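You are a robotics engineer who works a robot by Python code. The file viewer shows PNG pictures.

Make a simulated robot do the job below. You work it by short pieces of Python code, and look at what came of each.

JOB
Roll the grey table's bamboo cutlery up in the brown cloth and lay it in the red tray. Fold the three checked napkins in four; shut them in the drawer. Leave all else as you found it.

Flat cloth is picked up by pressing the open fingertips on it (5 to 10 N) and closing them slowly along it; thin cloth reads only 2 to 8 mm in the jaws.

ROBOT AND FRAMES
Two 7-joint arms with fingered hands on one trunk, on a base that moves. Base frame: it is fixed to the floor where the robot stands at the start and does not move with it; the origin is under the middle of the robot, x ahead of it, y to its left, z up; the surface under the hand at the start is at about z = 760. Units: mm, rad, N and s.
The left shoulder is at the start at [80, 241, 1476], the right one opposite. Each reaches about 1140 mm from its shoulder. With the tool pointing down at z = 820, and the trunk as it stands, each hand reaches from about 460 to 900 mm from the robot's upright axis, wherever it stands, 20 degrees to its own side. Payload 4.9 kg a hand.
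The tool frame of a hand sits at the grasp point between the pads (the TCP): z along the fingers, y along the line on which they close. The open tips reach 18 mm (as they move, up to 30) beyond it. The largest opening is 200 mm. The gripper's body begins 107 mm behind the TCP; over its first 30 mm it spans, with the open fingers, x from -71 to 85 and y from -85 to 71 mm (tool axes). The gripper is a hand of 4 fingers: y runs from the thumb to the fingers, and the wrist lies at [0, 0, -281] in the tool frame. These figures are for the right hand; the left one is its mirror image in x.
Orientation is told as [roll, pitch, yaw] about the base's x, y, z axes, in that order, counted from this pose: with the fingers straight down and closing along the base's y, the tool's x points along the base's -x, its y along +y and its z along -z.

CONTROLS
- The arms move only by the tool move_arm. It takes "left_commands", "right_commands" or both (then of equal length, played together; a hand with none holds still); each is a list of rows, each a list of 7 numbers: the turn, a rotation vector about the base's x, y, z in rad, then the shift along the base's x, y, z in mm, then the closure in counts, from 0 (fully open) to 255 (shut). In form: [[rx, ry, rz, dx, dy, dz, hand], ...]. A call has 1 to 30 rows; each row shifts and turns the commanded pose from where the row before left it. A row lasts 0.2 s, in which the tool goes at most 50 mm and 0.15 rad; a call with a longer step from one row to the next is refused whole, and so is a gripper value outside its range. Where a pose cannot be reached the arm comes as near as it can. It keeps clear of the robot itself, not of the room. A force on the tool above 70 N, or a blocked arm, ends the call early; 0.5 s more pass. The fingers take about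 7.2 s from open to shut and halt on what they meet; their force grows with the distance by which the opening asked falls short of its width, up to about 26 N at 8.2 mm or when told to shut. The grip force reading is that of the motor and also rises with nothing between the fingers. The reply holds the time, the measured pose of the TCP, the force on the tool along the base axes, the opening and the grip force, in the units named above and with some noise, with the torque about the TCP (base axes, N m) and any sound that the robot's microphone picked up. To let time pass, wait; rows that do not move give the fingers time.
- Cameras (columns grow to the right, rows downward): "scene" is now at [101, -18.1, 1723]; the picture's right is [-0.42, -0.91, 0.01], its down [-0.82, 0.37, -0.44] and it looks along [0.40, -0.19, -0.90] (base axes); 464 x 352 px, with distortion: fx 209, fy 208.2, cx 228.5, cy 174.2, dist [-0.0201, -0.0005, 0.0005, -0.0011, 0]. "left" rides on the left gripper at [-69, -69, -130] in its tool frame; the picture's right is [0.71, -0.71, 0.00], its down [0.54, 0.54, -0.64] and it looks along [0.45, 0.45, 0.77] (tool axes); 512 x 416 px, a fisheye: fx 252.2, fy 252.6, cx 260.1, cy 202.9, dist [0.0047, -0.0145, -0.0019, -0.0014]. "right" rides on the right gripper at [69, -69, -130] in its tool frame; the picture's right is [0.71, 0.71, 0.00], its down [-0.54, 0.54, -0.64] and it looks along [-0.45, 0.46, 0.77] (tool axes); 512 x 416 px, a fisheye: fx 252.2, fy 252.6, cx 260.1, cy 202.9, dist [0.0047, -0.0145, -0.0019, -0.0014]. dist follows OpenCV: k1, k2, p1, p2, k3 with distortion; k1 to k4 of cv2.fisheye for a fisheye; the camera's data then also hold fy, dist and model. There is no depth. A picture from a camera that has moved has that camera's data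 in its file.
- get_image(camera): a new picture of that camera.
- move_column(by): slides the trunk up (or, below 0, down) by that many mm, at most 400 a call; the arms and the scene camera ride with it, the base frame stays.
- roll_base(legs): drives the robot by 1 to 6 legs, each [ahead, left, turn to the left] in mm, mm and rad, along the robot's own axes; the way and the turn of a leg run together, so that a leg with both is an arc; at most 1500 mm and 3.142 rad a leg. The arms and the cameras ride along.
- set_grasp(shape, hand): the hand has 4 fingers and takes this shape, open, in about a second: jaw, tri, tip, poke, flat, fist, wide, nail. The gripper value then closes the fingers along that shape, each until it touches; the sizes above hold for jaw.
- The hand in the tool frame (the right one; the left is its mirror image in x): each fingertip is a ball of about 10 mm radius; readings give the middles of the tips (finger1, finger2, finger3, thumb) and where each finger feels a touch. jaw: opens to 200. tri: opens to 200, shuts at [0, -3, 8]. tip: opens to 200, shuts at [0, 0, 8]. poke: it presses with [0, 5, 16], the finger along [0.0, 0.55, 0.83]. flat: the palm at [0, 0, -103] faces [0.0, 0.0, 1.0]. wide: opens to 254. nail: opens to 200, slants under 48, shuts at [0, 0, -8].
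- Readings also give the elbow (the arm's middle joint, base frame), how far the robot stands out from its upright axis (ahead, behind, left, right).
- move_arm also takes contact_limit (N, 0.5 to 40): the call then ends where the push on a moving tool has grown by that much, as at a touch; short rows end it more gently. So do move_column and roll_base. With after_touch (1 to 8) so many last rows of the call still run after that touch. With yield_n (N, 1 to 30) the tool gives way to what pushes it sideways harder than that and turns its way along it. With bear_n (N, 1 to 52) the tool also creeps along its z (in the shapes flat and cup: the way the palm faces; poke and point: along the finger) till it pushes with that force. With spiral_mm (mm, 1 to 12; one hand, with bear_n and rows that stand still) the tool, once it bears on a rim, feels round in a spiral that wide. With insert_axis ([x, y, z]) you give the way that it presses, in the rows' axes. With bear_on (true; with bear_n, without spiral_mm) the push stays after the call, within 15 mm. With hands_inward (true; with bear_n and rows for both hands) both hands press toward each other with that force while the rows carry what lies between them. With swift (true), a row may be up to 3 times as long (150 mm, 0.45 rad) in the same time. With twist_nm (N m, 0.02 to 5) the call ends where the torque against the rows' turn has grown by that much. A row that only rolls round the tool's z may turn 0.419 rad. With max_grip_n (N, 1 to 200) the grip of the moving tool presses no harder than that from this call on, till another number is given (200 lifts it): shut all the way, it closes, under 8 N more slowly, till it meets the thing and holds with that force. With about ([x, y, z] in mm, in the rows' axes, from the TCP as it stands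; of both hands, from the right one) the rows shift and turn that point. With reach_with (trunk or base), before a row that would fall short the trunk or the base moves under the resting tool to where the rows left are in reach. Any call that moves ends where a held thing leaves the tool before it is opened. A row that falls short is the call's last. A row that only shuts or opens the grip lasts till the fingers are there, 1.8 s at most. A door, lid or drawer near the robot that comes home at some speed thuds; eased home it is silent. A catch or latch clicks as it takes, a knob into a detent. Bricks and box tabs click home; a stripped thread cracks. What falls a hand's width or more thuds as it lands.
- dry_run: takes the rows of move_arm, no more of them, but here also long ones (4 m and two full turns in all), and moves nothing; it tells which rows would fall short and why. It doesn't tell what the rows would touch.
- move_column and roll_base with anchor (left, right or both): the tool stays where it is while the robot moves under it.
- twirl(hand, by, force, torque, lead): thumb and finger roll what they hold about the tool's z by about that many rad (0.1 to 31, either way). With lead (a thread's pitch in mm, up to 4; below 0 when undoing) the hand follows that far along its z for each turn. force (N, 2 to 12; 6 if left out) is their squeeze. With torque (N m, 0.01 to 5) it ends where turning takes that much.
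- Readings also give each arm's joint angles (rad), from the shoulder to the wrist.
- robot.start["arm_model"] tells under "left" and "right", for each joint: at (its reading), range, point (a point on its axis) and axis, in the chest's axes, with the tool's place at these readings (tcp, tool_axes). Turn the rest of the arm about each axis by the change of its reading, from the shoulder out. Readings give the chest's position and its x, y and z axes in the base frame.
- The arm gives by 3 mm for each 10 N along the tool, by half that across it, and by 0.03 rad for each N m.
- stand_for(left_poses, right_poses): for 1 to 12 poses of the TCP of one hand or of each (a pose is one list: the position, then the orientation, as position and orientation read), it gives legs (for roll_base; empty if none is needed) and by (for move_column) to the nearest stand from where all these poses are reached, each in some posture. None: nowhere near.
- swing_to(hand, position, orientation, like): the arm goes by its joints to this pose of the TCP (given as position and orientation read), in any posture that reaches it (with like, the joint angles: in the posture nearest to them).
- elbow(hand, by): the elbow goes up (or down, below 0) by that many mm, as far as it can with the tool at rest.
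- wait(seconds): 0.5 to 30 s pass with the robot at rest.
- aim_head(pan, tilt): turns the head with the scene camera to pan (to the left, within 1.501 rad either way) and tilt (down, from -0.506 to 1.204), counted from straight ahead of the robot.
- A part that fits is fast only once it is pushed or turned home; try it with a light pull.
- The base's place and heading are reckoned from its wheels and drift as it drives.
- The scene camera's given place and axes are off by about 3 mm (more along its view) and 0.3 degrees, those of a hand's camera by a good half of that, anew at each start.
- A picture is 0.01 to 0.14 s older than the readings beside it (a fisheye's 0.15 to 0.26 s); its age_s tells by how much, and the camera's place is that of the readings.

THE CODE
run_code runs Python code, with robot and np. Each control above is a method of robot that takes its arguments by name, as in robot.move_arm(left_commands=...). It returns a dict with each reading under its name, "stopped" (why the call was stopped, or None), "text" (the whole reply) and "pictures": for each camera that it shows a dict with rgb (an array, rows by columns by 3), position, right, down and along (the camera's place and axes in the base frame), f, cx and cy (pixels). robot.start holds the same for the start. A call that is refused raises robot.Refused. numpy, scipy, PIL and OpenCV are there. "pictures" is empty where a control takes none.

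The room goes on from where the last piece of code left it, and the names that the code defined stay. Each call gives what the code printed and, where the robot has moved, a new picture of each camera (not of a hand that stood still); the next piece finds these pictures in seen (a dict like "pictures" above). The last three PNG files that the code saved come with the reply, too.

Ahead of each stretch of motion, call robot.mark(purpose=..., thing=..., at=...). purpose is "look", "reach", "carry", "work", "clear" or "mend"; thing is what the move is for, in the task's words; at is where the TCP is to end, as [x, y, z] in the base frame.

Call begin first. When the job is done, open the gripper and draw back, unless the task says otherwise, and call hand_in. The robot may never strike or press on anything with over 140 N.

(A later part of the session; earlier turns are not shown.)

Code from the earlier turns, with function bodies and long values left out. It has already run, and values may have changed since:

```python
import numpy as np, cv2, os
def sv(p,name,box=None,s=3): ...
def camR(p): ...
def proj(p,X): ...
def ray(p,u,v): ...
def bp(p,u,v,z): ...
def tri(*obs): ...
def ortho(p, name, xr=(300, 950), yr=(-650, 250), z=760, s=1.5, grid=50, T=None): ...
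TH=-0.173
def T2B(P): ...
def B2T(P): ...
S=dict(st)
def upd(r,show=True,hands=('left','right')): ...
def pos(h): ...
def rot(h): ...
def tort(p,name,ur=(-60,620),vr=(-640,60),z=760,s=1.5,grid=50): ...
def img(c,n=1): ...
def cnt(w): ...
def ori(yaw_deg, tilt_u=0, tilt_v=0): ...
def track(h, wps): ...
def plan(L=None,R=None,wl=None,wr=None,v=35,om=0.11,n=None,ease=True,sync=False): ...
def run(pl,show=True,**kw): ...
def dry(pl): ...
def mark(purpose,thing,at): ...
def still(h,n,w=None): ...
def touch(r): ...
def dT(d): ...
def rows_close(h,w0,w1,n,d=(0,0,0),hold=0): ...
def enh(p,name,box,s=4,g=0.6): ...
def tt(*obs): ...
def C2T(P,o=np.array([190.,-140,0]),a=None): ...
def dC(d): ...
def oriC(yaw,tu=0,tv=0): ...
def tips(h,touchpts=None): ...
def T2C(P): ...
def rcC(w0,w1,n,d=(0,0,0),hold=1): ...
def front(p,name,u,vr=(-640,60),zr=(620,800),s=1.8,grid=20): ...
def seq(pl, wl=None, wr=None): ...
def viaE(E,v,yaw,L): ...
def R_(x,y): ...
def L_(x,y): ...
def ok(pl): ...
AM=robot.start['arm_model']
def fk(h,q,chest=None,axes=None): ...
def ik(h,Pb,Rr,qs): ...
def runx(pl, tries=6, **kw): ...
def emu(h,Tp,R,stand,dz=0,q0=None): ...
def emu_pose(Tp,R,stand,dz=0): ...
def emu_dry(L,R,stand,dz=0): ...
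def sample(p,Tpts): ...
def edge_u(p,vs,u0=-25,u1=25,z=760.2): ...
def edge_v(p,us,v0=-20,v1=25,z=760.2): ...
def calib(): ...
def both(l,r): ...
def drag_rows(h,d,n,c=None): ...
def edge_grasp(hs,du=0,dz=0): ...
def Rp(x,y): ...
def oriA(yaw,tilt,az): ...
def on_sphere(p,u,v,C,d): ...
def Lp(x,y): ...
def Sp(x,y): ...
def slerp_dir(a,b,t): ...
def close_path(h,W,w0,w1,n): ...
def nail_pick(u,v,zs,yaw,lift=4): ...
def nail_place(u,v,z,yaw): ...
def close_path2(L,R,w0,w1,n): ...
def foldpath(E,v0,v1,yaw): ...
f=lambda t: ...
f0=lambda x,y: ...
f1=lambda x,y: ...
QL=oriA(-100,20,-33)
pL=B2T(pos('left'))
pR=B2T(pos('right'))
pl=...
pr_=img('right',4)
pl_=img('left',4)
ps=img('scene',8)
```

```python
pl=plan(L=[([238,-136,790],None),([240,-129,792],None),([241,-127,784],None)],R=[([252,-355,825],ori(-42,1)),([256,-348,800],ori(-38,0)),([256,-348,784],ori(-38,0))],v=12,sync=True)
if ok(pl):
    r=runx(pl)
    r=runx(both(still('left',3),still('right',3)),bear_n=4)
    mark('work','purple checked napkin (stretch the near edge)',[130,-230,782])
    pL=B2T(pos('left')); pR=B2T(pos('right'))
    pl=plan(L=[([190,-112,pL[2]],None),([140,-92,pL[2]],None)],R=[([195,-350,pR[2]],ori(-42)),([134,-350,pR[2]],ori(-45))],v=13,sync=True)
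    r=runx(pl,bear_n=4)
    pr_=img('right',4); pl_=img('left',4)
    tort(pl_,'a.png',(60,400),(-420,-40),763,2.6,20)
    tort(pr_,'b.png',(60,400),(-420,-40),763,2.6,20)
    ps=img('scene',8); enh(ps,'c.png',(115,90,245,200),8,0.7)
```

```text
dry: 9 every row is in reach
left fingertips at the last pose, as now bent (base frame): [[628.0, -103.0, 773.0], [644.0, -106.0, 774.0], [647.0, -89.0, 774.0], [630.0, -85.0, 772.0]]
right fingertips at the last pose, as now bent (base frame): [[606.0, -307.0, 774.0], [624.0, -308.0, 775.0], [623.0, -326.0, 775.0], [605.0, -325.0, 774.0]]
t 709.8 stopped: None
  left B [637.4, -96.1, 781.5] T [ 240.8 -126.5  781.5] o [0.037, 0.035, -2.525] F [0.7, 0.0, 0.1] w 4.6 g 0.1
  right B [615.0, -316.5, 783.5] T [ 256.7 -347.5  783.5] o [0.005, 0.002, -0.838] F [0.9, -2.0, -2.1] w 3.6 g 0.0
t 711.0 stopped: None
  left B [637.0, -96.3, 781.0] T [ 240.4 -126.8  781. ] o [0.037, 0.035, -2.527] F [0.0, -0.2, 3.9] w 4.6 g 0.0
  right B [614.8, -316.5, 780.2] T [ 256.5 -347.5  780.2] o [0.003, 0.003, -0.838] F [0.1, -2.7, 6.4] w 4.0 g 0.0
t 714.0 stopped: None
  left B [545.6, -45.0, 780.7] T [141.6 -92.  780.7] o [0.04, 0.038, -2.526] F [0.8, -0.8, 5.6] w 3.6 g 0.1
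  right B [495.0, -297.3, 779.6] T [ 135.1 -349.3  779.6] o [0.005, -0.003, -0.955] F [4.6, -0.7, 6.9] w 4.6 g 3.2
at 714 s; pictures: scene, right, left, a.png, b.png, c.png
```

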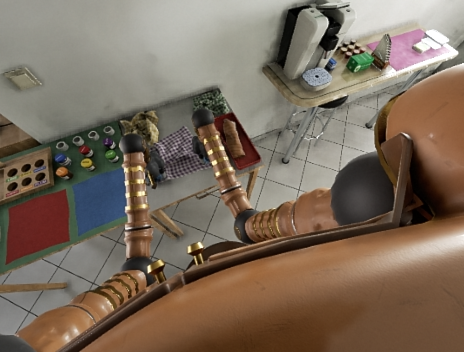

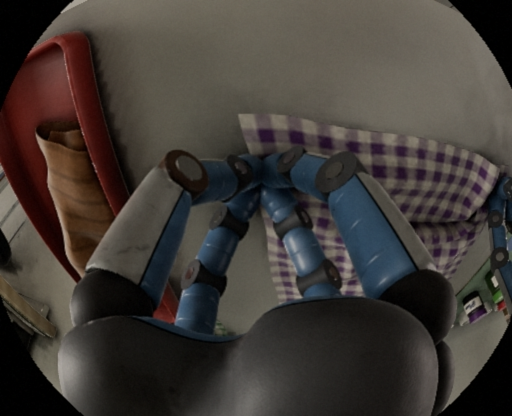

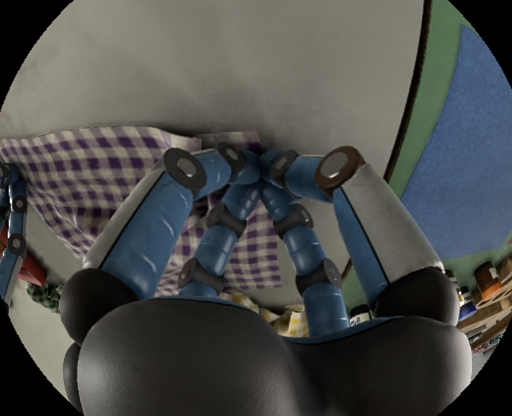

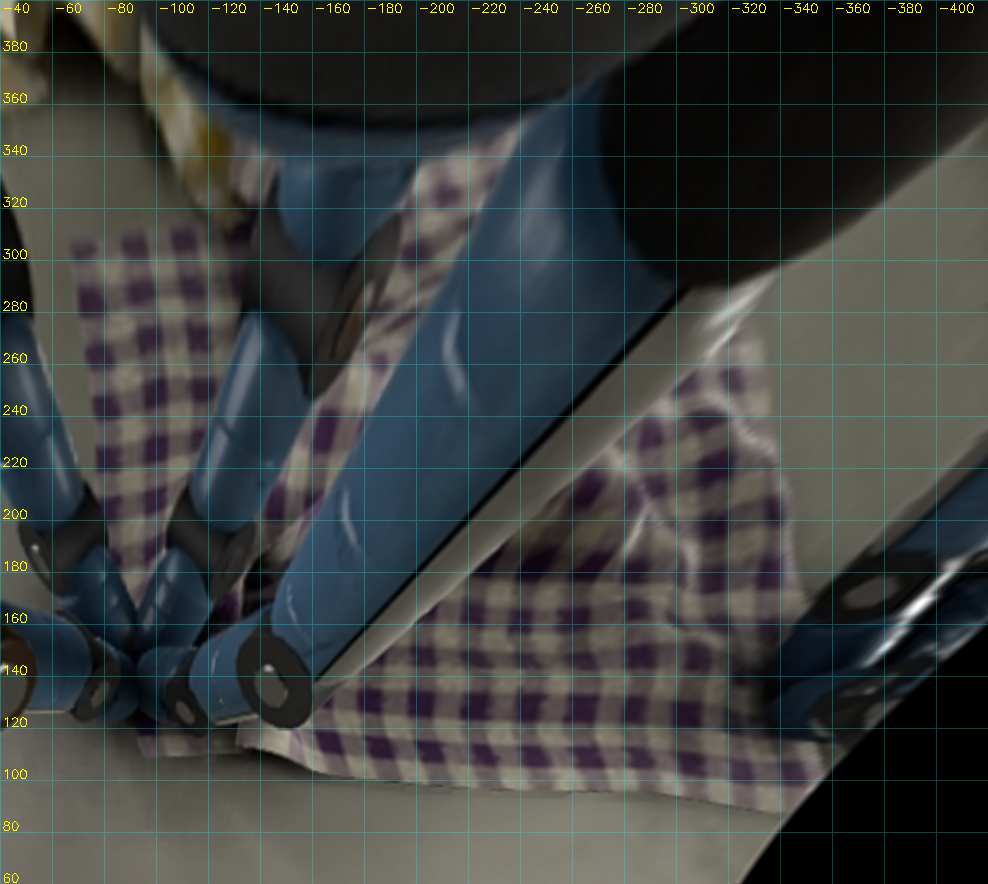

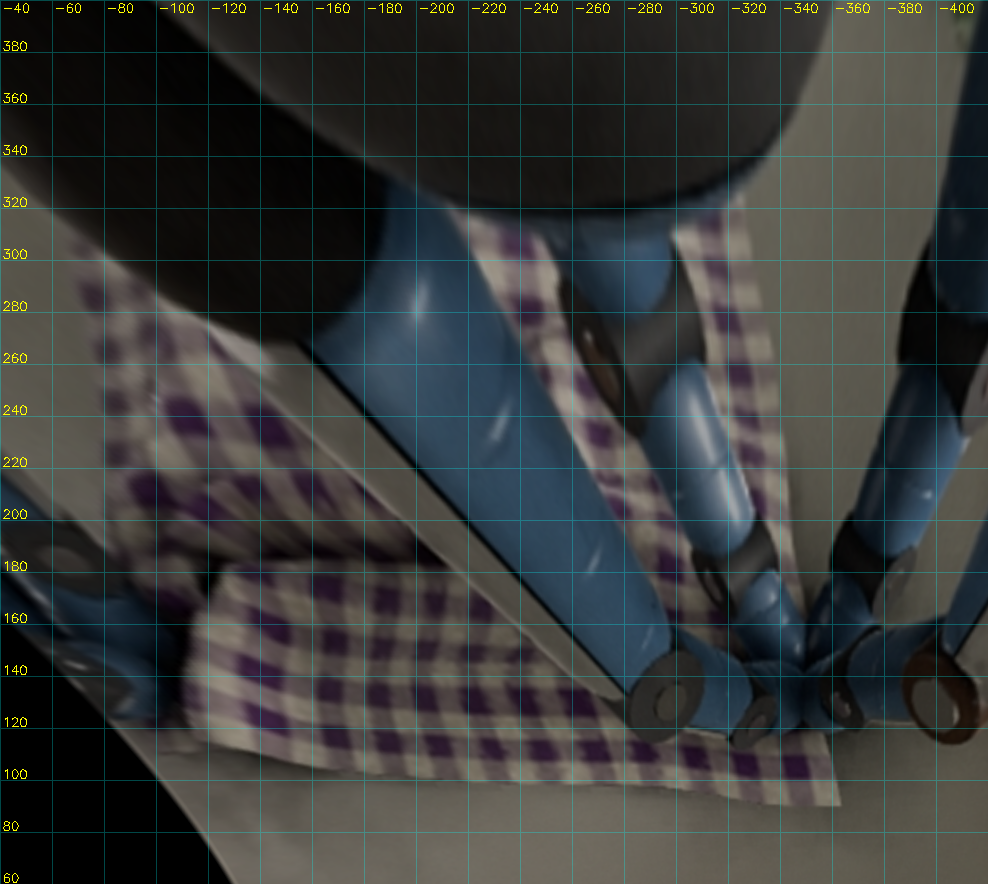

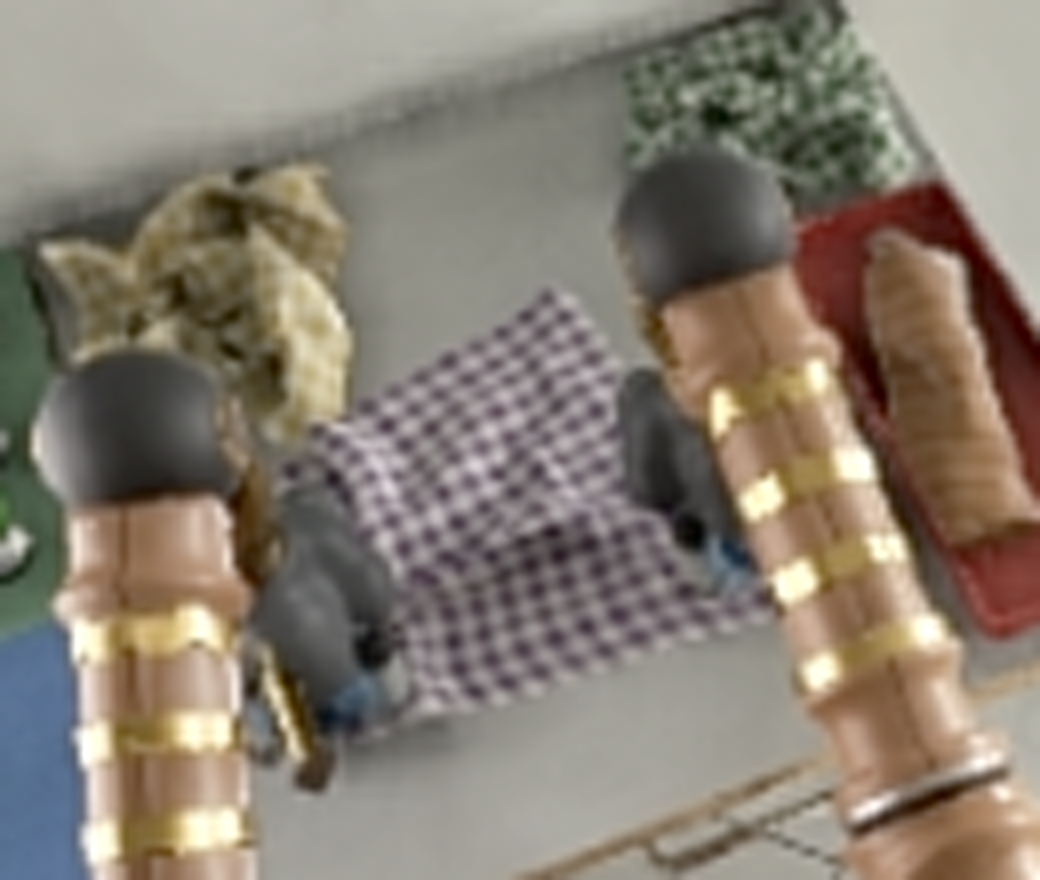

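```python
pL=B2T(pos('left')); pR=B2T(pos('right'))
pl=plan(L=[([70,-82,pL[2]],None),([-3,-78,pL[2]],None)],R=[([72,-357,pR[2]],None),([10,-360,pR[2]],None)],v=14,sync=True)
if ok(pl):
    r=runx(pl,bear_n=4)
    pr_=img('right',4); pl_=img('left',4)
    tort(pl_,'a.png',(-60,280),(-420,-40),761,2.6,20)
    tort(pr_,'b.png',(-60,280),(-420,-40),761,2.6,20)
    ps=img('scene',8); enh(ps,'c.png',(115,90,255,215),7,0.7)
```

```text
dry: 13 every row is in reach
left fingertips at the last pose, as now bent (base frame): [[395.0, -13.0, 769.0], [412.0, -16.0, 770.0], [416.0, 2.0, 769.0], [398.0, 4.0, 768.0]]
right fingertips at the last pose, as now bent (base frame): [[362.0, -278.0, 768.0], [378.0, -281.0, 769.0], [375.0, -296.0, 769.0], [359.0, -293.0, 768.0]]
t 717.1 stopped: None
  left B [405.3, -5.7, 780.5] T [ -3.4 -77.4 780.5] o [0.04, 0.037, -2.526] F [3.2, -0.2, 4.4] w 3.3 g 0.0
  right B [368.9, -285.8, 780.0] T [   8.9 -359.6  780. ] o [0.004, -0.002, -0.955] F [2.6, -1.4, 5.3] w 4.6 g 1.0
at 718 s; pictures: scene, right, left, a.png, b.png, c.png
```

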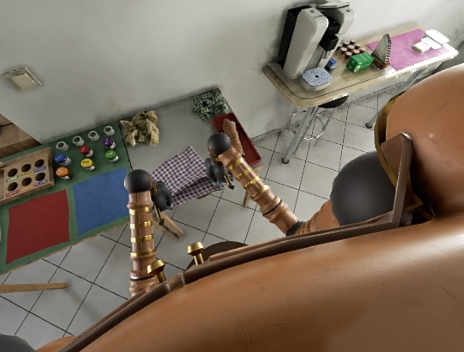

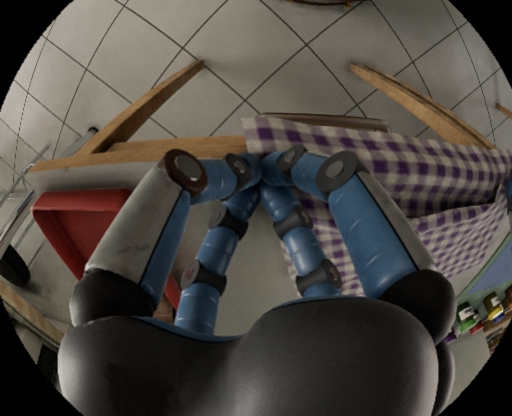

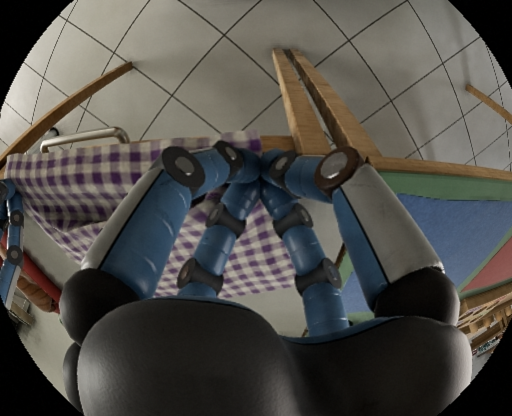

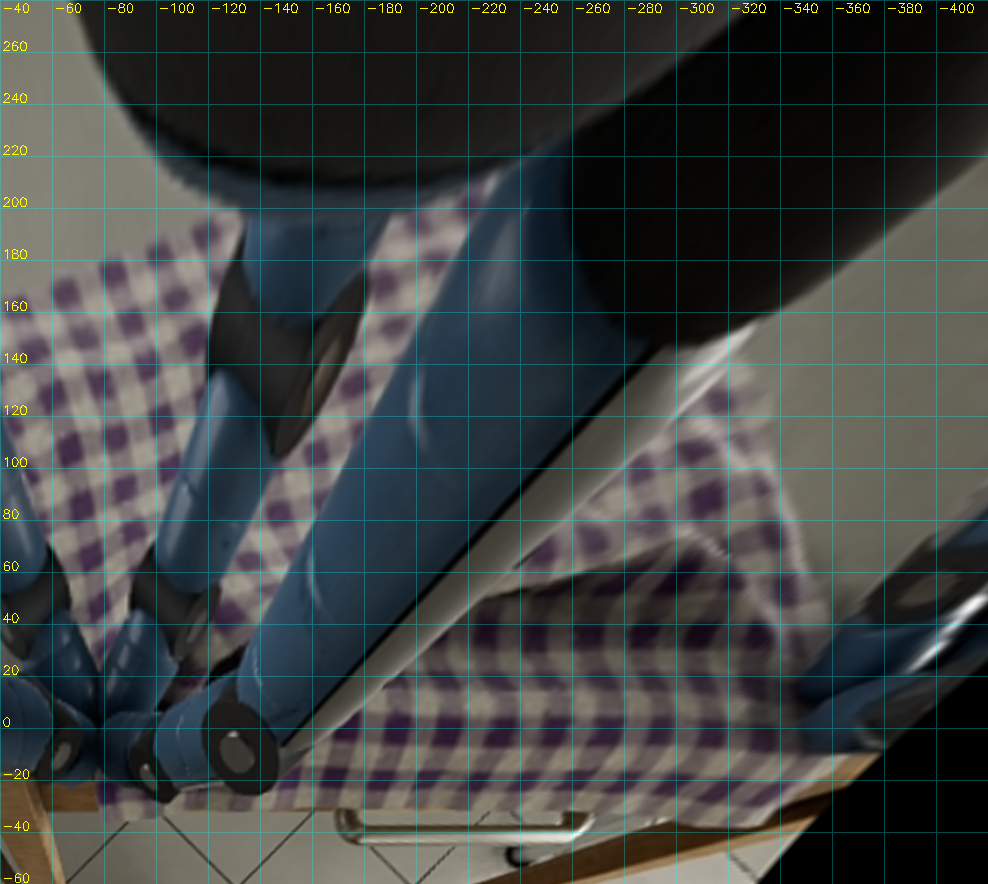

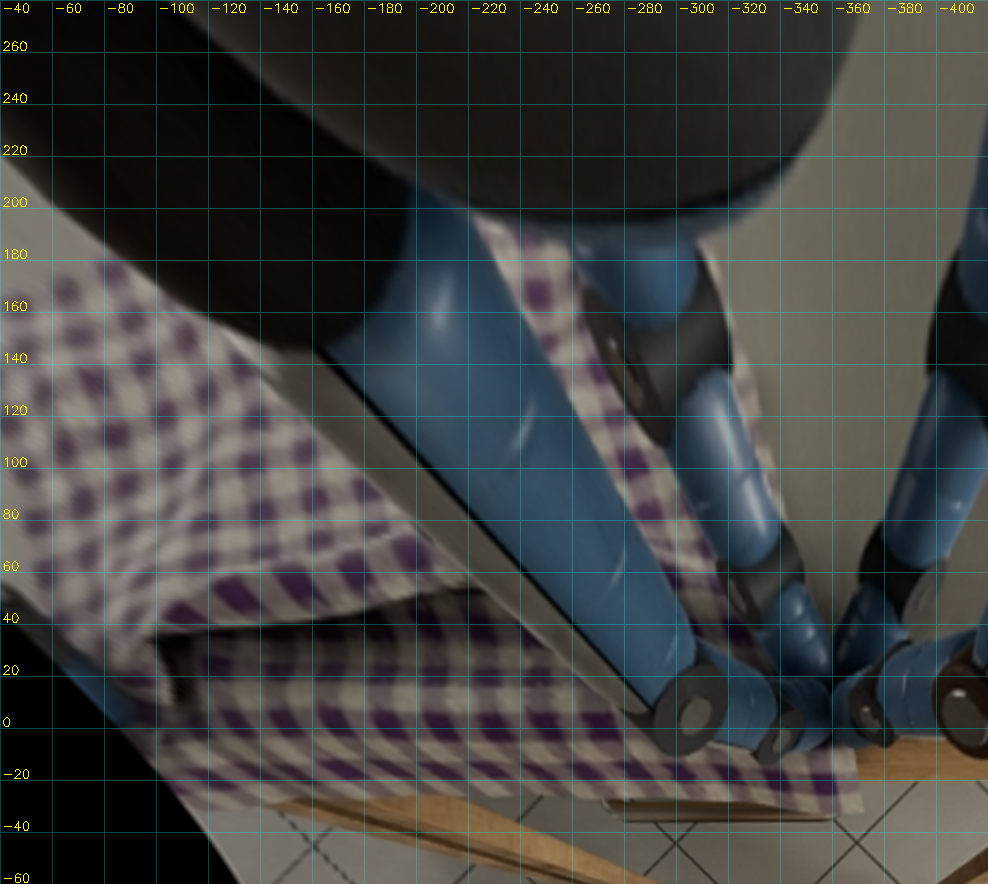

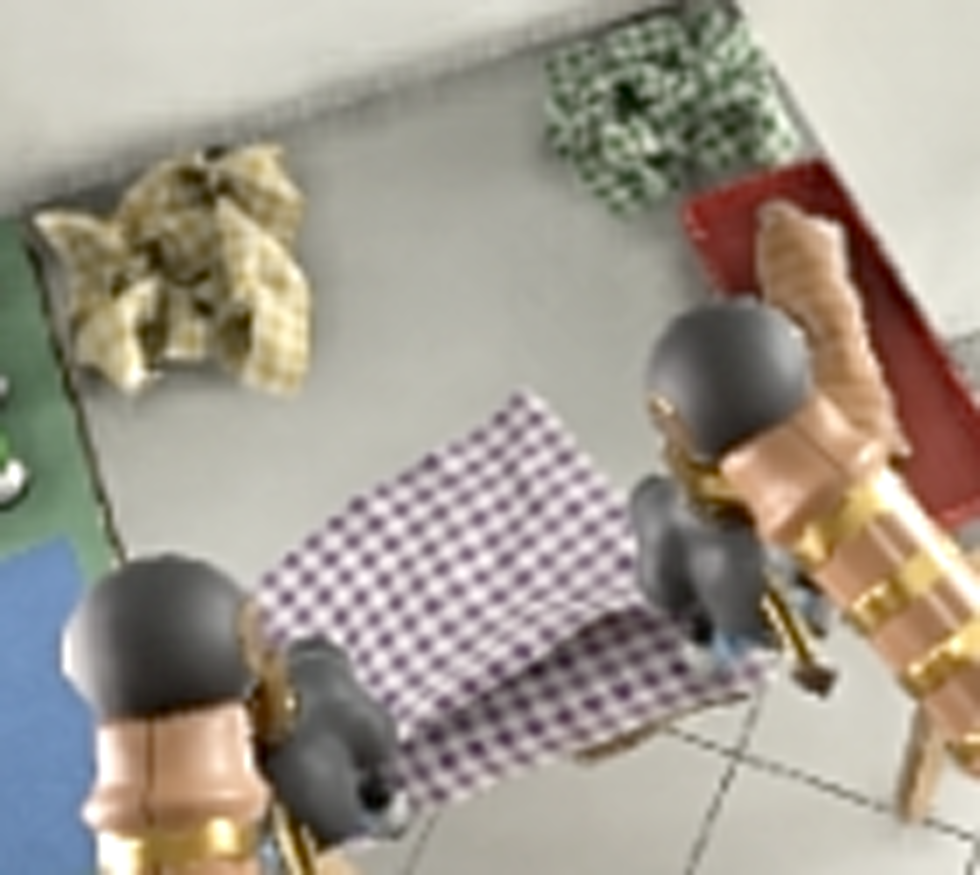

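```python
vL,vR=-98,-352
mark('reach','purple checked napkin (near corners)',[-22,-225,779])
pl=plan(L=[([-4,-78,803],ori(-135,6)),([-18,-90,826],ori(-135,26))],R=[([8,-360,803],ori(-45,4)),([-15,-354,826],ori(-45,26))],v=12,om=0.07,sync=True)
for k in pl:
    for i,row in enumerate(pl[k]): row[-1]=cnt(4) if i<2 else cnt(60)
if ok(pl):
    r=runx(pl)
    pr_=img('right',4); pl_=img('left',4)
    tort(pl_,'a.png',(-60,160),(-240,0),762,4,20)
    enh(pl_,'b.png',(100,20,420,240),3.3,0.7)
    tort(pr_,'c.png',(-60,160),(-440,-200),762,4,20)
```

```text
dry: 10 every row is in reach
left fingertips at the last pose, as now bent (base frame): [[382.0, -24.0, 812.0], [396.0, -26.0, 819.0], [401.0, -9.0, 819.0], [385.0, -6.0, 811.0]]
right fingertips at the last pose, as now bent (base frame): [[343.0, -268.0, 813.0], [357.0, -271.0, 821.0], [355.0, -288.0, 820.0], [340.0, -285.0, 813.0]]
t 720.2 stopped: None
  left B [388.4, -16.1, 823.7] T [-18.3 -90.6 823.7] o [0.323, 0.311, -2.473] F [0.1, -1.9, -1.9] w 61.4 g 0.1
  right B [344.8, -276.8, 824.6] T [ -16.4 -354.9  824.6] o [0.326, -0.318, -1.014] F [0.2, -0.7, -1.9] w 61.1 g 0.1
at 720 s; pictures: scene, right, left, a.png, b.png, c.png
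```

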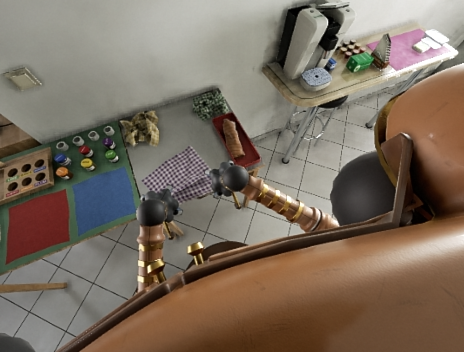

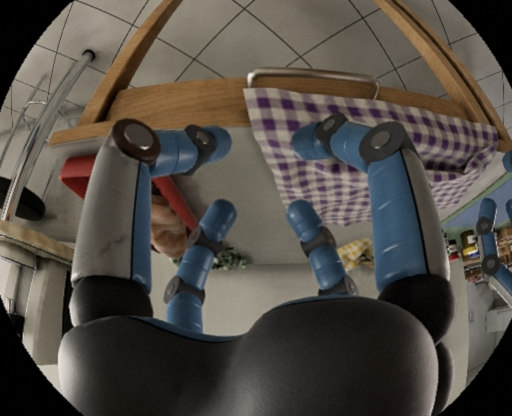

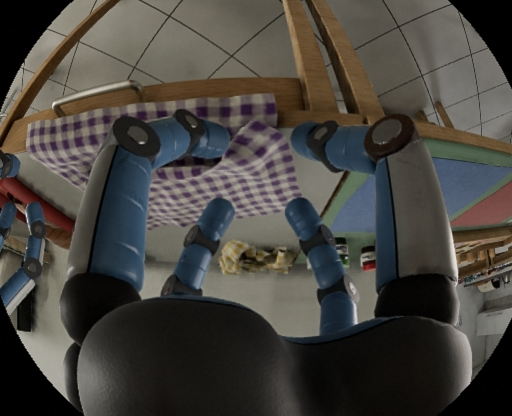

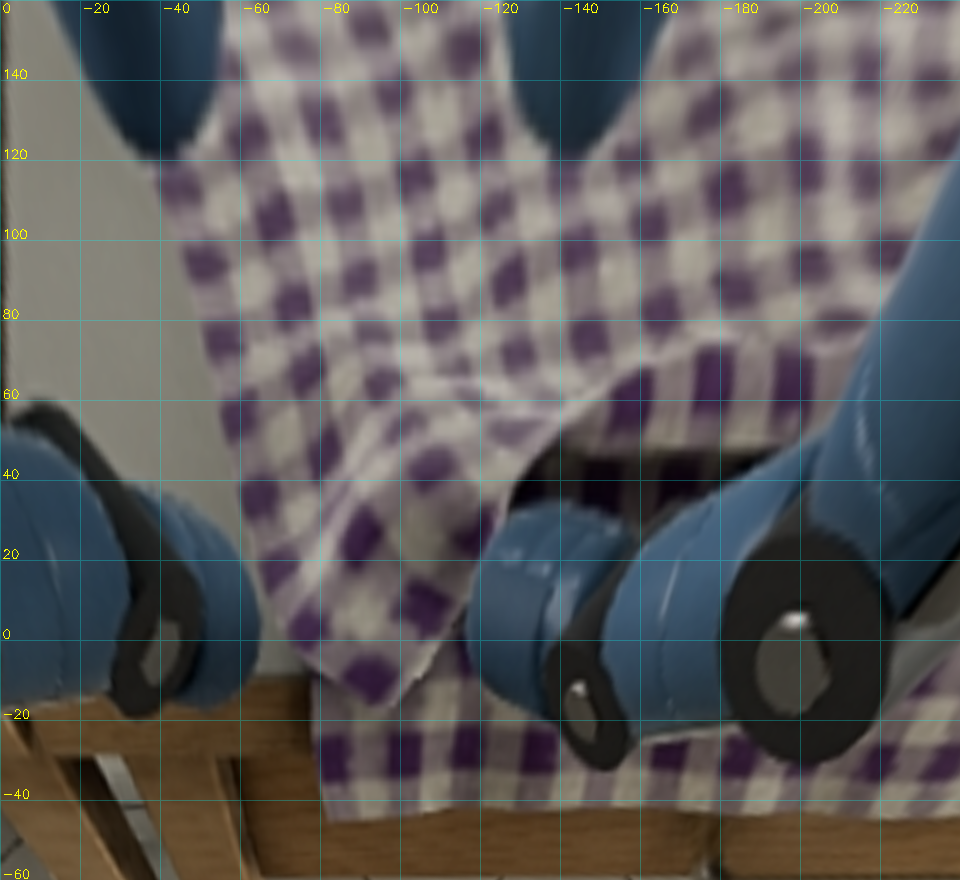

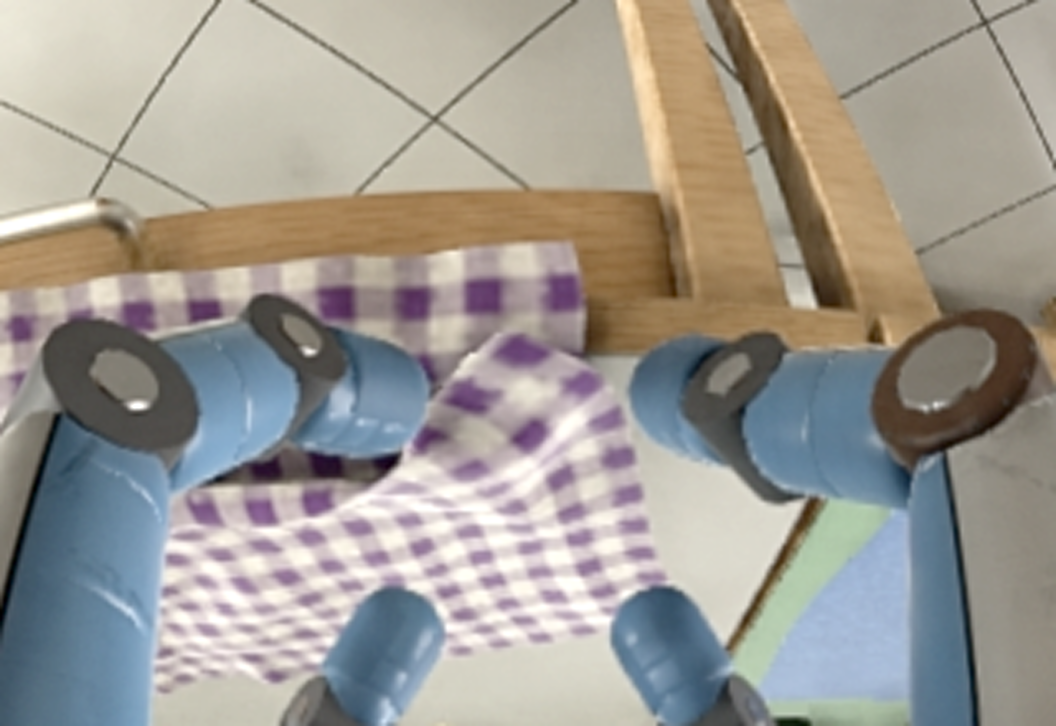

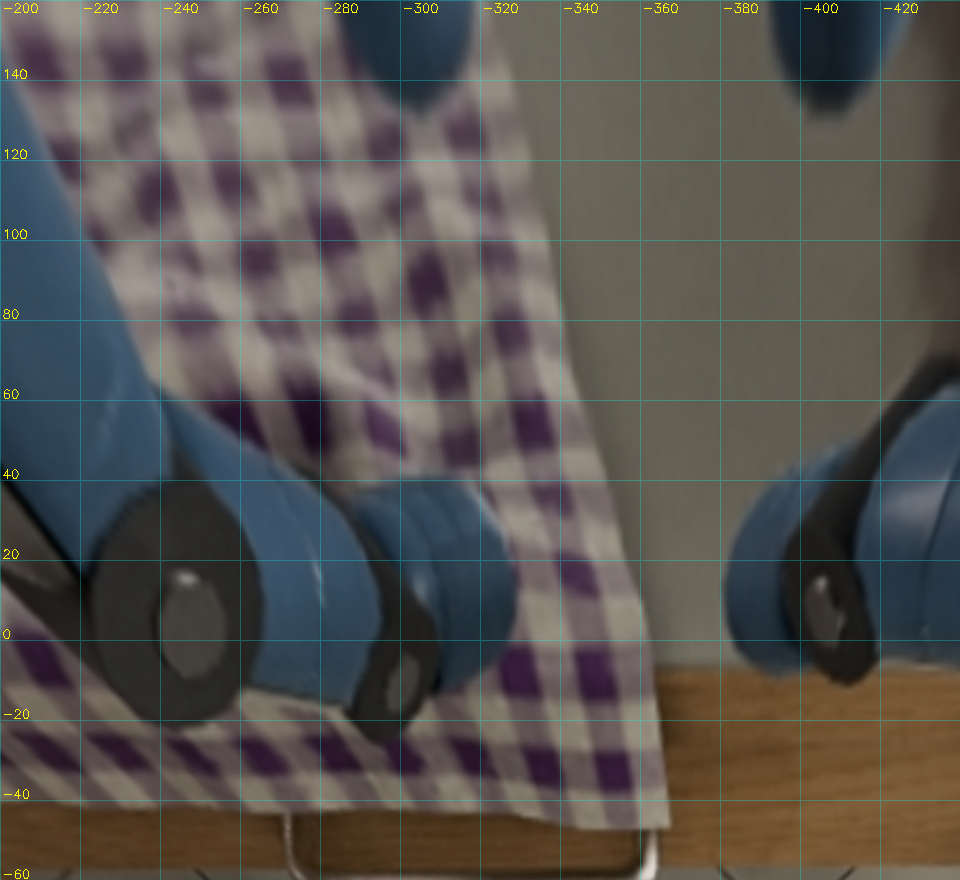

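```python
def scoop_in(vs,az=None,w=104,u1=4,z1=760):
    kw={}
    for h,v in vs.items():
        y=-135 if h=='left' else -45
        Q=ori(y,50) if not az else oriA(y,50,az[h])
        kw['L' if h=='left' else 'R']=[([-48,v,803],ori(y,45) if not az else oriA(y,45,az[h])),([-44,v,z1+2],Q),([-22,v,z1],Q),([u1,v,z1],Q)]
        kw['wl' if h=='left' else 'wr']=w
    return plan(v=15,om=0.08,sync=len(vs)==2,**kw)
def scoop_close(vs,ue=-27,w0=104,du=0):
    K=[(104,4,760),(70,-5,771.5),(40,-14.5,778),(20,-21,780),(0,ue,779)]
    Kw=np.array([k[0] for k in K])[::-1]; Ku=np.array([k[1] for k in K])[::-1]; Kz=np.array([k[2] for k in K])[::-1]
    n=int(np.ceil(w0/5.4)); ws=np.linspace(w0,0,n+1)[1:]
    out={}
    for h,v in vs.items():
        p=B2T(pos(h)); rows=[]
        for w in ws:
            q=np.array([np.interp(w,Kw,Ku)+du,v,np.interp(w,Kw,Kz)])
            rows.append([0,0,0]+dT(q-p)+[cnt(w) if w>0.5 else 255]); p=q
        rows.append([0,0,0,0,0,0,255])
        out[h+'_commands']=rows
    return out
vs={'left':-103,'right':-344}
pl=scoop_in(vs)
if ok(pl):
    r=runx(pl)
    pl_=img('left',2); enh(pl_,'a.png',(60,40,460,330),2.5,0.7)
    pr_=img('right',2); enh(pr_,'b.png',(60,40,460,330),2.5,0.7)
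```

```text
dry: 13 every row is in reach
left fingertips at the last pose, as now bent (base frame): [[392.0, -57.0, 733.0], [427.0, -64.0, 776.0], [437.0, -8.0, 776.0], [401.0, -2.0, 733.0]]
right fingertips at the last pose, as now bent (base frame): [[361.0, -240.0, 733.0], [396.0, -246.0, 777.0], [387.0, -302.0, 776.0], [351.0, -295.0, 733.0]]
t 723.2 stopped: None
  left B [408.1, -31.9, 759.9] T [   3.8 -102.8  759.9] o [0.705, 0.572, -2.32] F [1.6, -2.2, -1.5] w 104.6 g 0.1
  right B [366.9, -269.9, 759.9] T [   4.2 -344.3  759.9] o [0.703, -0.567, -1.171] F [2.3, -0.8, -0.4] w 104.3 g 0.1
at 723 s; pictures: scene, right, left, a.png, b.png
```

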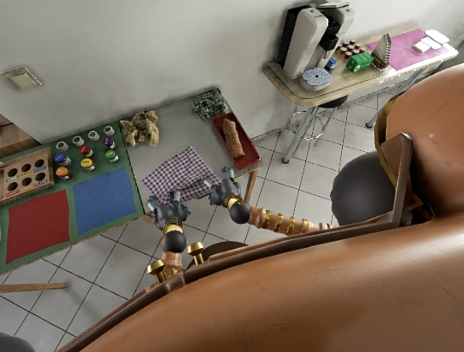

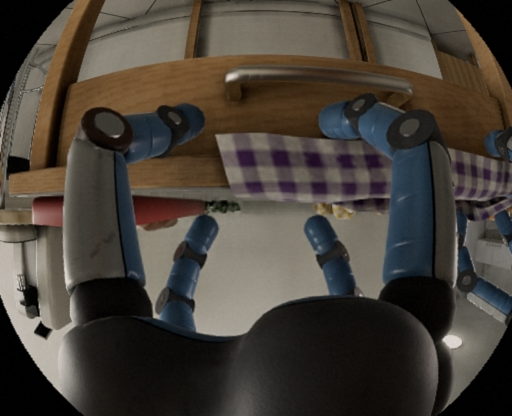

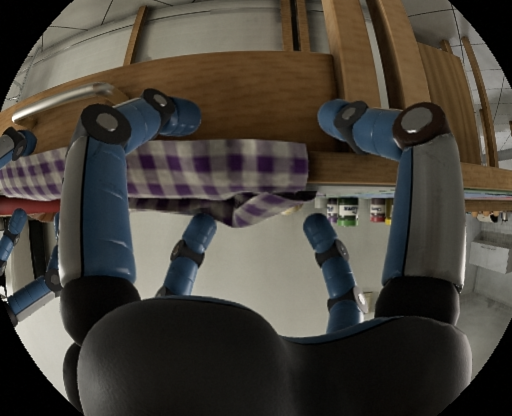

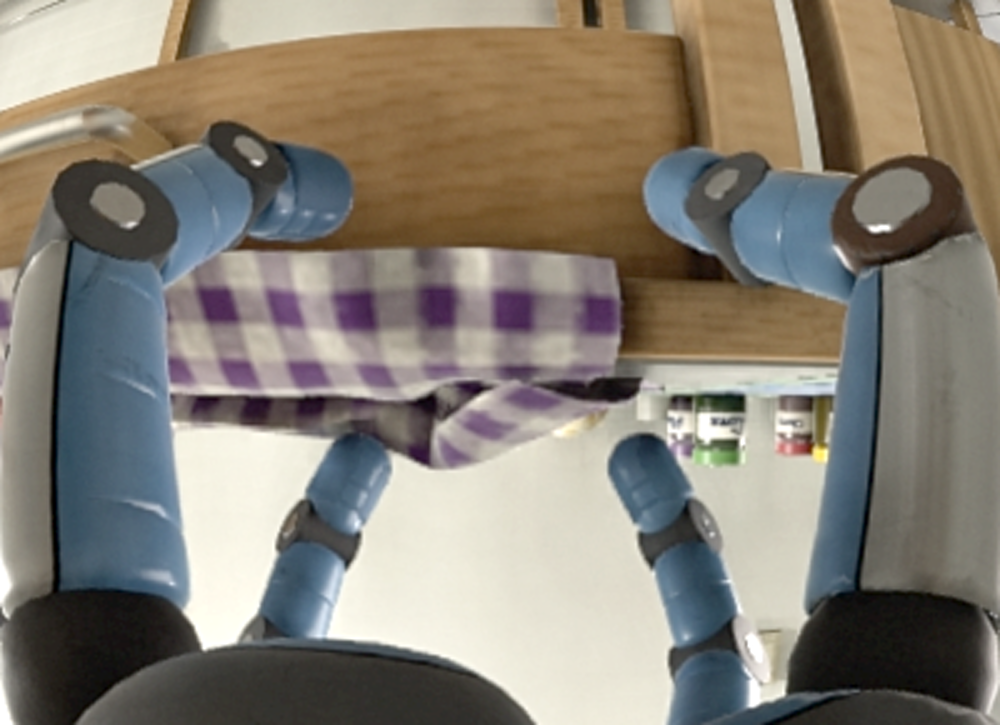

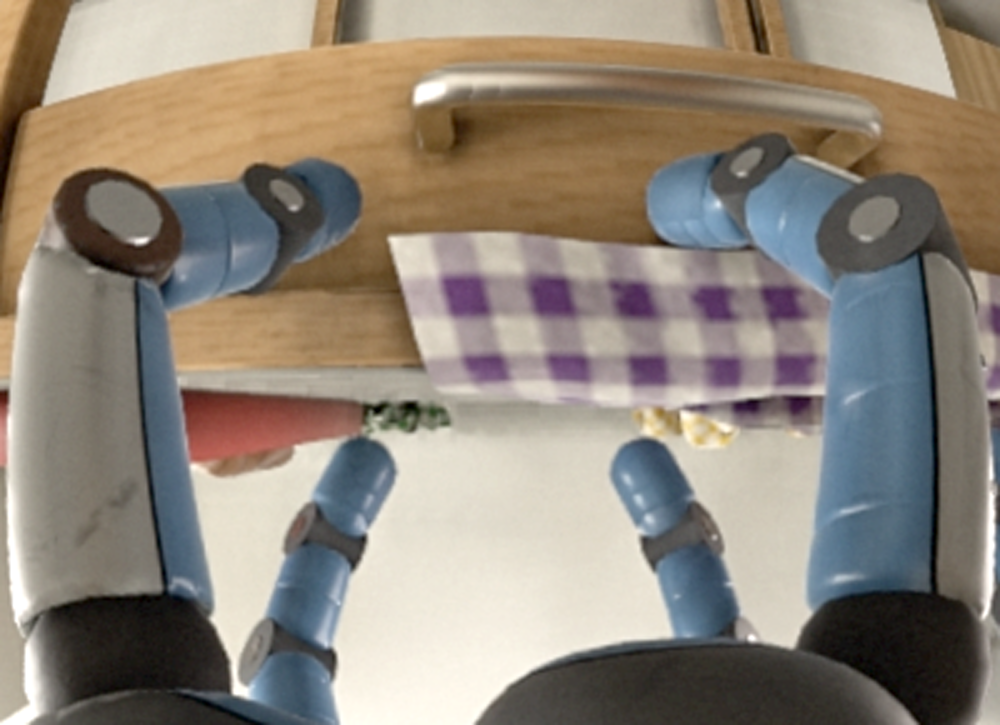

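```python
pl=scoop_close(vs)
if ok(pl):
    r=runx(pl,max_grip_n=12)
    print(S['left_fingertips'],S['right_fingertips'])
    pl_=img('left',2); enh(pl_,'a.png',(160,100,360,260),5,0.6)
    pr_=img('right',2); enh(pr_,'b.png',(160,100,360,260),5,0.6)
```

```text
dry: 21 every row is in reach
left fingertips at the last pose, as now bent (base frame): [[348.0, -66.0, 740.0], [403.0, -76.0, 807.0], [419.0, 10.0, 808.0], [364.0, 20.0, 740.0]]
right fingertips at the last pose, as now bent (base frame): [[323.0, -217.0, 740.0], [378.0, -227.0, 808.0], [363.0, -313.0, 807.0], [308.0, -303.0, 740.0]]
t 727.9 stopped: None
  left B [377.5, -26.2, 778.9] T [ -27.3 -102.4  778.9] o [0.705, 0.572, -2.32] F [3.0, -0.6, -2.8] w 23.4 g 12.1
  right B [336.6, -264.1, 779.4] T [ -26.6 -343.8  779.4] o [0.705, -0.567, -1.171] F [1.6, -1.3, -1.7] w 25.7 g 11.2
[[-13.6, -2.3, 2.3], [0.9, 11.3, 2.8], [11.3, 0.3, 3.2], [0.1, -14.3, 4.4]] [[11.3, -1.4, 2.1], [-0.4, 12.8, 2.0], [-12.4, 1.4, 2.4], [0.3, -14.1, 3.2]]
at 728 s; pictures: scene, right, left, a.png, b.png
```

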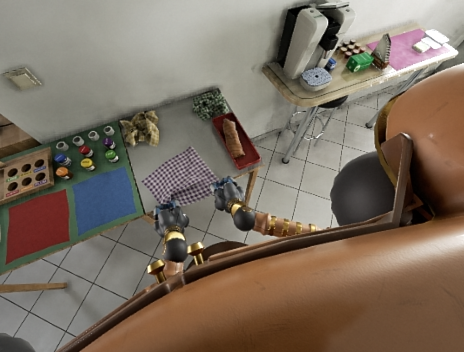

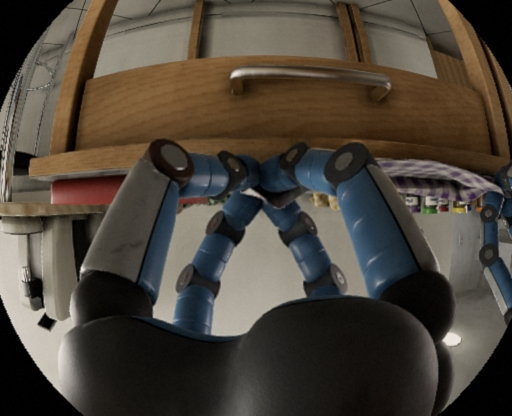

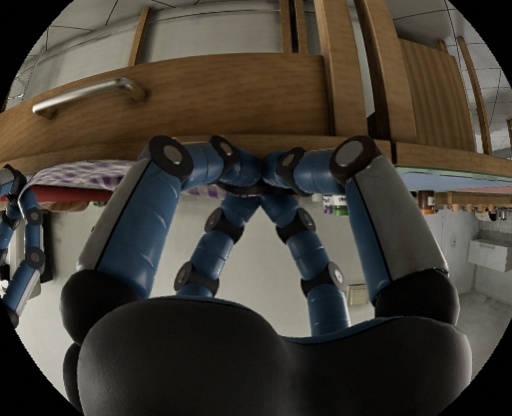

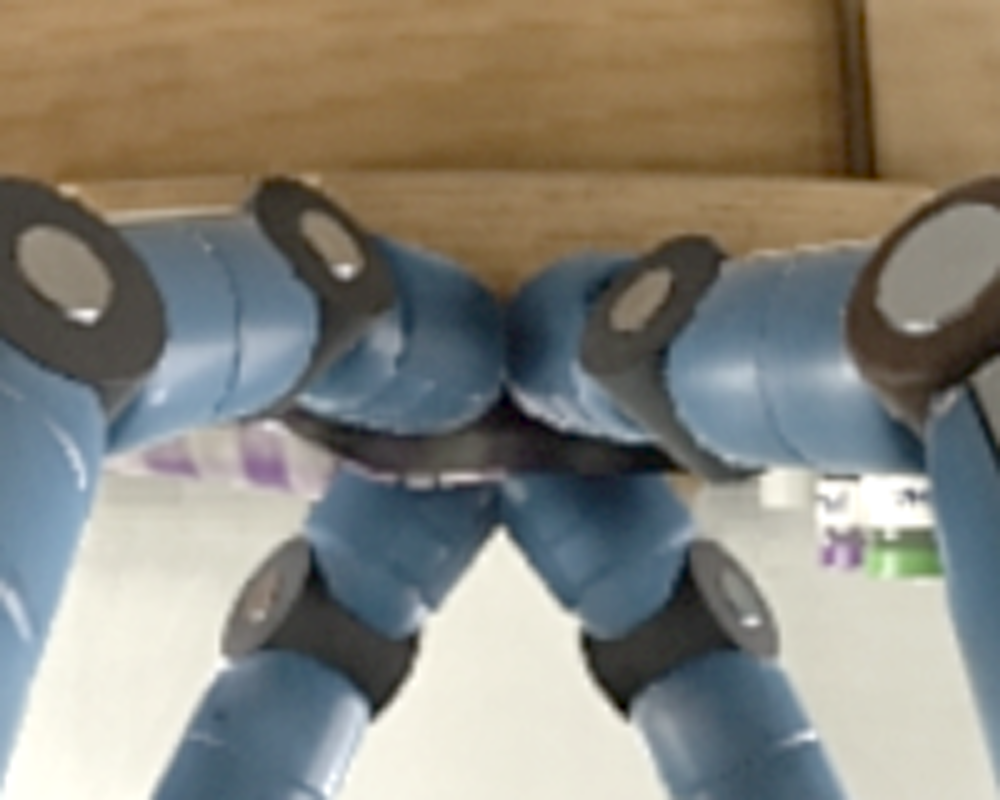

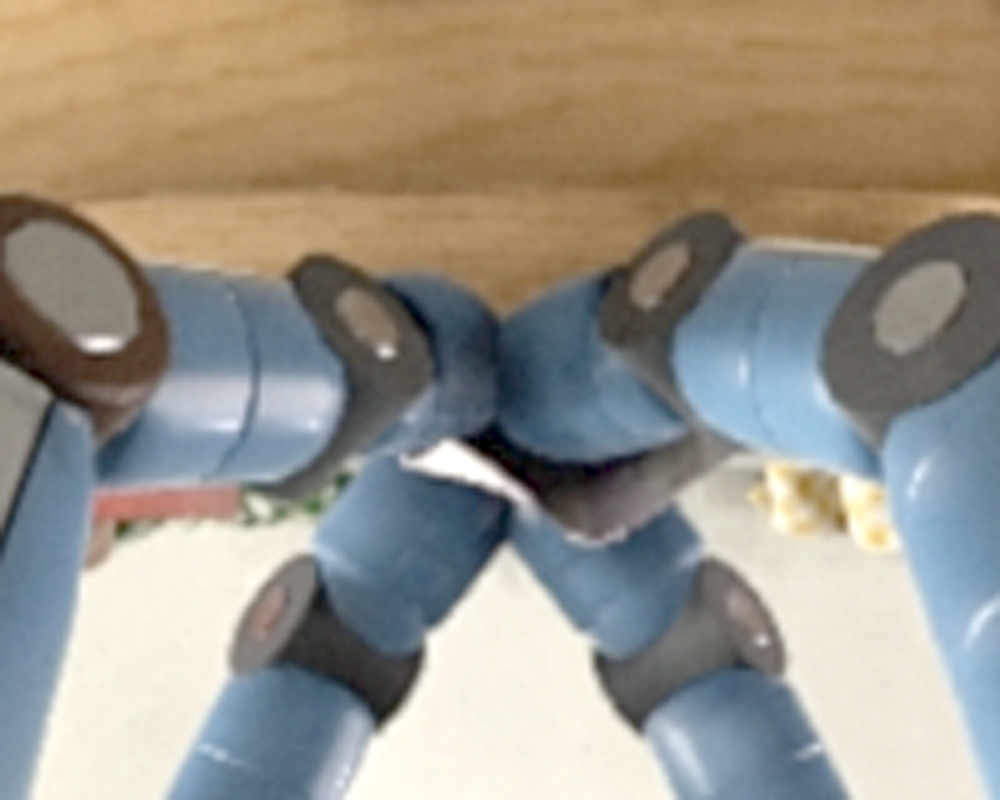

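```python
for h in ('left','right'): print(h,np.round(AM[h]['range'],2).tolist())
def pinch2tcp(P,Q,off=6):
    z=Q.apply([0,0,-1.0]); zT=np.array(B2T(np.array(T2B([0,0,0]))+z))-np.array(B2T(T2B([0,0,0])))
    return np.array(P,float)-off*zT
def drape_way(sgn,vc,dirv,ty=(70,70),tl=30):
    # sgn=-1: clockwise (left far); vc centre of the strip; dirv: +1 the fold lies to the left
    uc=112; half=120; L=[];R=[]
    def add(c,ang,z,t,fy):
        a=np.radians(ang); e=np.array([-np.sin(a),np.cos(a)])*half
        for W,s,y0,k in ((L,1,-135,0),(R,-1,-45,1)):
            Q=ori(y0+sgn*ty[k]*fy,t); P=[c[0]+s*e[0],c[1]+s*e[1],z]
            W.append((pinch2tcp(P,Q),Q))
    ve=vc-dirv*75; vf=vc+dirv*75
    add((30,-223),0,900,45,0); add((90,-225),0,1030,40,0); add((uc,(ve-225)/2),sgn*45,1080,36,0.5); add((uc,ve),sgn*90,1070,tl+4,1)
    add((uc,ve+dirv*40),sgn*90,1010,tl-4,1); add((uc,vf+dirv*10),sgn*90,895,12,1); add((uc,vc),sgn*90,830,5,1); add((uc,ve+dirv*12),sgn*90,776,0,1)
    return L,R
def dryW(L,R,dz=0):
    x,y,th=S['robot x, y, heading']; st=B2T([x,y,0])
    return emu_dry(L,R,(st[0],st[1],th-TH),dz)
for sgn in (-1,1):
    for vc in (-215,-270,-160):
        for dz in (0,60):
            L,R=drape_way(sgn,vc,-1,ty=(90,90))
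            t=dryW(L,R,dz); print(sgn,vc,dz,t.split('\nleft fingertips')[0][:420].replace('\n',' | '))
```

```text
left [[-1.87, 1.87], [-1.15, 2.16], [-2.57, 2.57], [0.03, 2.57], [-2.86, 2.86], [-2.01, 2.01], [-3.0, 3.0]]
right [[-1.87, 1.87], [-1.15, 2.16], [-2.57, 2.57], [0.03, 2.57], [-2.86, 2.86], [-2.01, 2.01], [-3.0, 3.0]]
-1 -215 0 left hand would fall short: row 4 (row 4: the arm would meet the other arm; short by 5.0 mm and 0.07 rad; another posture of the arm reaches the last pose; with reach_with the robot looks for a place from which the rows are in reach) | right hand would fall short: row 3, 4, 5, 6, 7 (row 3: joint 4, 6 at its end (1 is at the shoulder); short by 29.0 mm and 0.209 rad; another posture of the arm reaches the last pose; wit
-1 -215 60 left hand would fall short: row 5 (row 5: the arm would meet the other arm; short by 25.0 mm and 0.052 rad; another posture of the arm reaches the last pose; with reach_with the robot looks for a place from which the rows are in reach) | right hand would fall short: row 4, 5 (row 4: the arm would meet the other arm; short by 72.0 mm and 0.436 rad; another posture of the arm reaches the last pose; with reach_with the ro
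-1 -270 0 left hand would fall short: row 4 (row 4: the arm would meet the other arm; short by 7.0 mm and 0.07 rad; another posture of the arm reaches the last pose; with reach_with the robot looks for a place from which the rows are in reach) | right hand would fall short: row 3, 4, 5, 6, 7, 8 (row 3: joint 4 at its end (1 is at the shoulder); short by 47.0 mm and 0.384 rad; another posture of the arm reaches the last pose; wit
-1 -270 60 left hand would fall short: row 5 (row 5: the arm would meet the other arm; short by 48.0 mm and 0.087 rad; another posture of the arm reaches the last pose; with reach_with the robot looks for a place from which the rows are in reach) | right hand would fall short: row 4, 5 (row 4: the arm would meet the other arm; short by 44.0 mm and 0.332 rad; another posture of the arm reaches the last pose; with reach_with the ro
-1 -160 0 left hand would fall short: row 4 (row 4: the arm would meet the other arm; short by 10.0 mm and 0.209 rad; another posture of the arm reaches the last pose; with reach_with the robot looks for a place from which the rows are in reach) | right hand would fall short: row 4, 6, 7 (row 4: the arm would meet the other arm; short by 71.0 mm and 0.349 rad; another posture of the arm reaches the last pose; with reach_with the
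-1 -160 60 left hand would fall short: row 4 (row 4: the arm would meet the other arm; short by 17.0 mm and 0.332 rad; another posture of the arm reaches the last pose; with reach_with the robot looks for a place from which the rows are in reach) | right hand would fall short: row 4 (row 4: the arm would meet the other arm; short by 98.0 mm and 0.489 rad; another posture of the arm reaches the last pose; with reach_with the robot
1 -215 0 left hand would fall short: row 3, 4, 5, 6, 7 (row 3: joint 4, 6 at its end (1 is at the shoulder); short by 25.0 mm and 0.244 rad; another posture of the arm reaches the last pose; with reach_with the robot looks for a place from which the rows are in reach) | right hand would fall short: row 6 (row 6: the arm would meet the other arm; short by 53.0 mm and 0.07 rad; another posture of the arm reaches the last pose; wi
1 -215 60 left hand would fall short: row 4, 5, 6, 7 (row 4: the arm would meet the other arm; short by 9.0 mm and 0.122 rad; another posture of the arm reaches the last pose; with reach_with the robot looks for a place from which the rows are in reach) | right hand would fall short: row 4 (row 4: the arm would meet the other arm; short by 13.0 mm and 0.07 rad; another posture of the arm reaches the last pose; with reach_with th
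1 -270 0 left hand would fall short: row 3, 4, 5 (row 3: joint 4, 6 at its end (1 is at the shoulder); short by 9.0 mm and 0.07 rad; another posture of the arm reaches the last pose; with reach_with the robot looks for a place from which the rows are in reach)
1 -270 60 left hand would fall short: row 4 (row 4: the arm would meet the other arm; short by 62.0 mm and 0.611 rad; another posture of the arm reaches the last pose; with reach_with the robot looks for a place from which the rows are in reach)
1 -160 0 left hand would fall short: row 3, 4, 5, 6, 7, 8 (row 3: joint 4 at its end (1 is at the shoulder); short by 37.0 mm and 0.314 rad; another posture of the arm reaches the last pose; with reach_with the robot looks for a place from which the rows are in reach)
1 -160 60 left hand would fall short: row 3, 4 (row 3: joint 4 at its end (1 is at the shoulder); short by 8.0 mm and 0.052 rad; another posture of the arm reaches the last pose; with reach_with the robot looks for a place from which the rows are in reach)
at 728 s; pictures: scene
```

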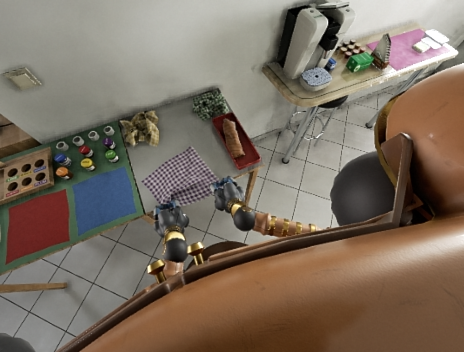

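```python
mark('work','purple checked napkin (hang it flat)',[90,-223,1085])
def two(W,vl,vr,**kw):
    # W: (u,z,tilt) of the TCPs, both hands alike
    n=len(W); f=lambda x,i: x[i] if hasattr(x,'__len__') else x
    return plan(L=[([u,f(vl,i),z],ori(-135,t)) for i,(u,z,t) in enumerate(W)],R=[([u,f(vr,i),z],ori(-45,t)) for i,(u,z,t) in enumerate(W)],sync=True,**kw)
pl=two([(-15,820,48),(35,910,44),(90,1020,40)],-102,-344,v=28)
if ok(pl):
    r=runx(pl)
    r=robot.move_column(by=60); upd(r)
    pl_=img('left',2); pr_=img('right',2)
    enh(pl_,'a.png',(0,0,512,330),2,0.7); enh(pr_,'b.png',(0,0,512,330),2,0.7)
    ps=img('scene',4); enh(ps,'c.png',(100,80,280,220),6,0.7)
```

```text
dry: 12 every row is in reach
left fingertips at the last pose, as now bent (base frame): [[486.0, -53.0, 1011.0], [500.0, -55.0, 1023.0], [503.0, -40.0, 1023.0], [490.0, -36.0, 1010.0]]
right fingertips at the last pose, as now bent (base frame): [[448.0, -276.0, 1012.0], [462.0, -277.0, 1024.0], [458.0, -293.0, 1024.0], [444.0, -293.0, 1011.0]]
t 730.8 stopped: None
  left B [492.8, -46.3, 1020.2] T [  89.8 -102.4 1020.2] o [0.532, 0.478, -2.398] F [1.4, -0.1, -2.9] w 20.8 g 12.0
  right B [451.6, -283.6, 1019.7] T [  90.  -343.2 1019.7] o [0.534, -0.478, -1.091] F [0.1, 0.2, -1.1] w 18.5 g 12.2
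t 732.4 stopped: None
  left B [493.2, -46.6, 1079.3] T [  90.2 -102.6 1079.3] o [0.532, 0.478, -2.398] F [1.3, -0.4, 0.7] w 20.8 g 12.3
  right B [451.6, -284.2, 1078.5] T [  90.1 -343.8 1078.5] o [0.534, -0.48, -1.091] F [2.0, 0.2, -2.0] w 18.5 g 12.0
at 733 s; pictures: scene, right, left, a.png, b.png, c.png
```

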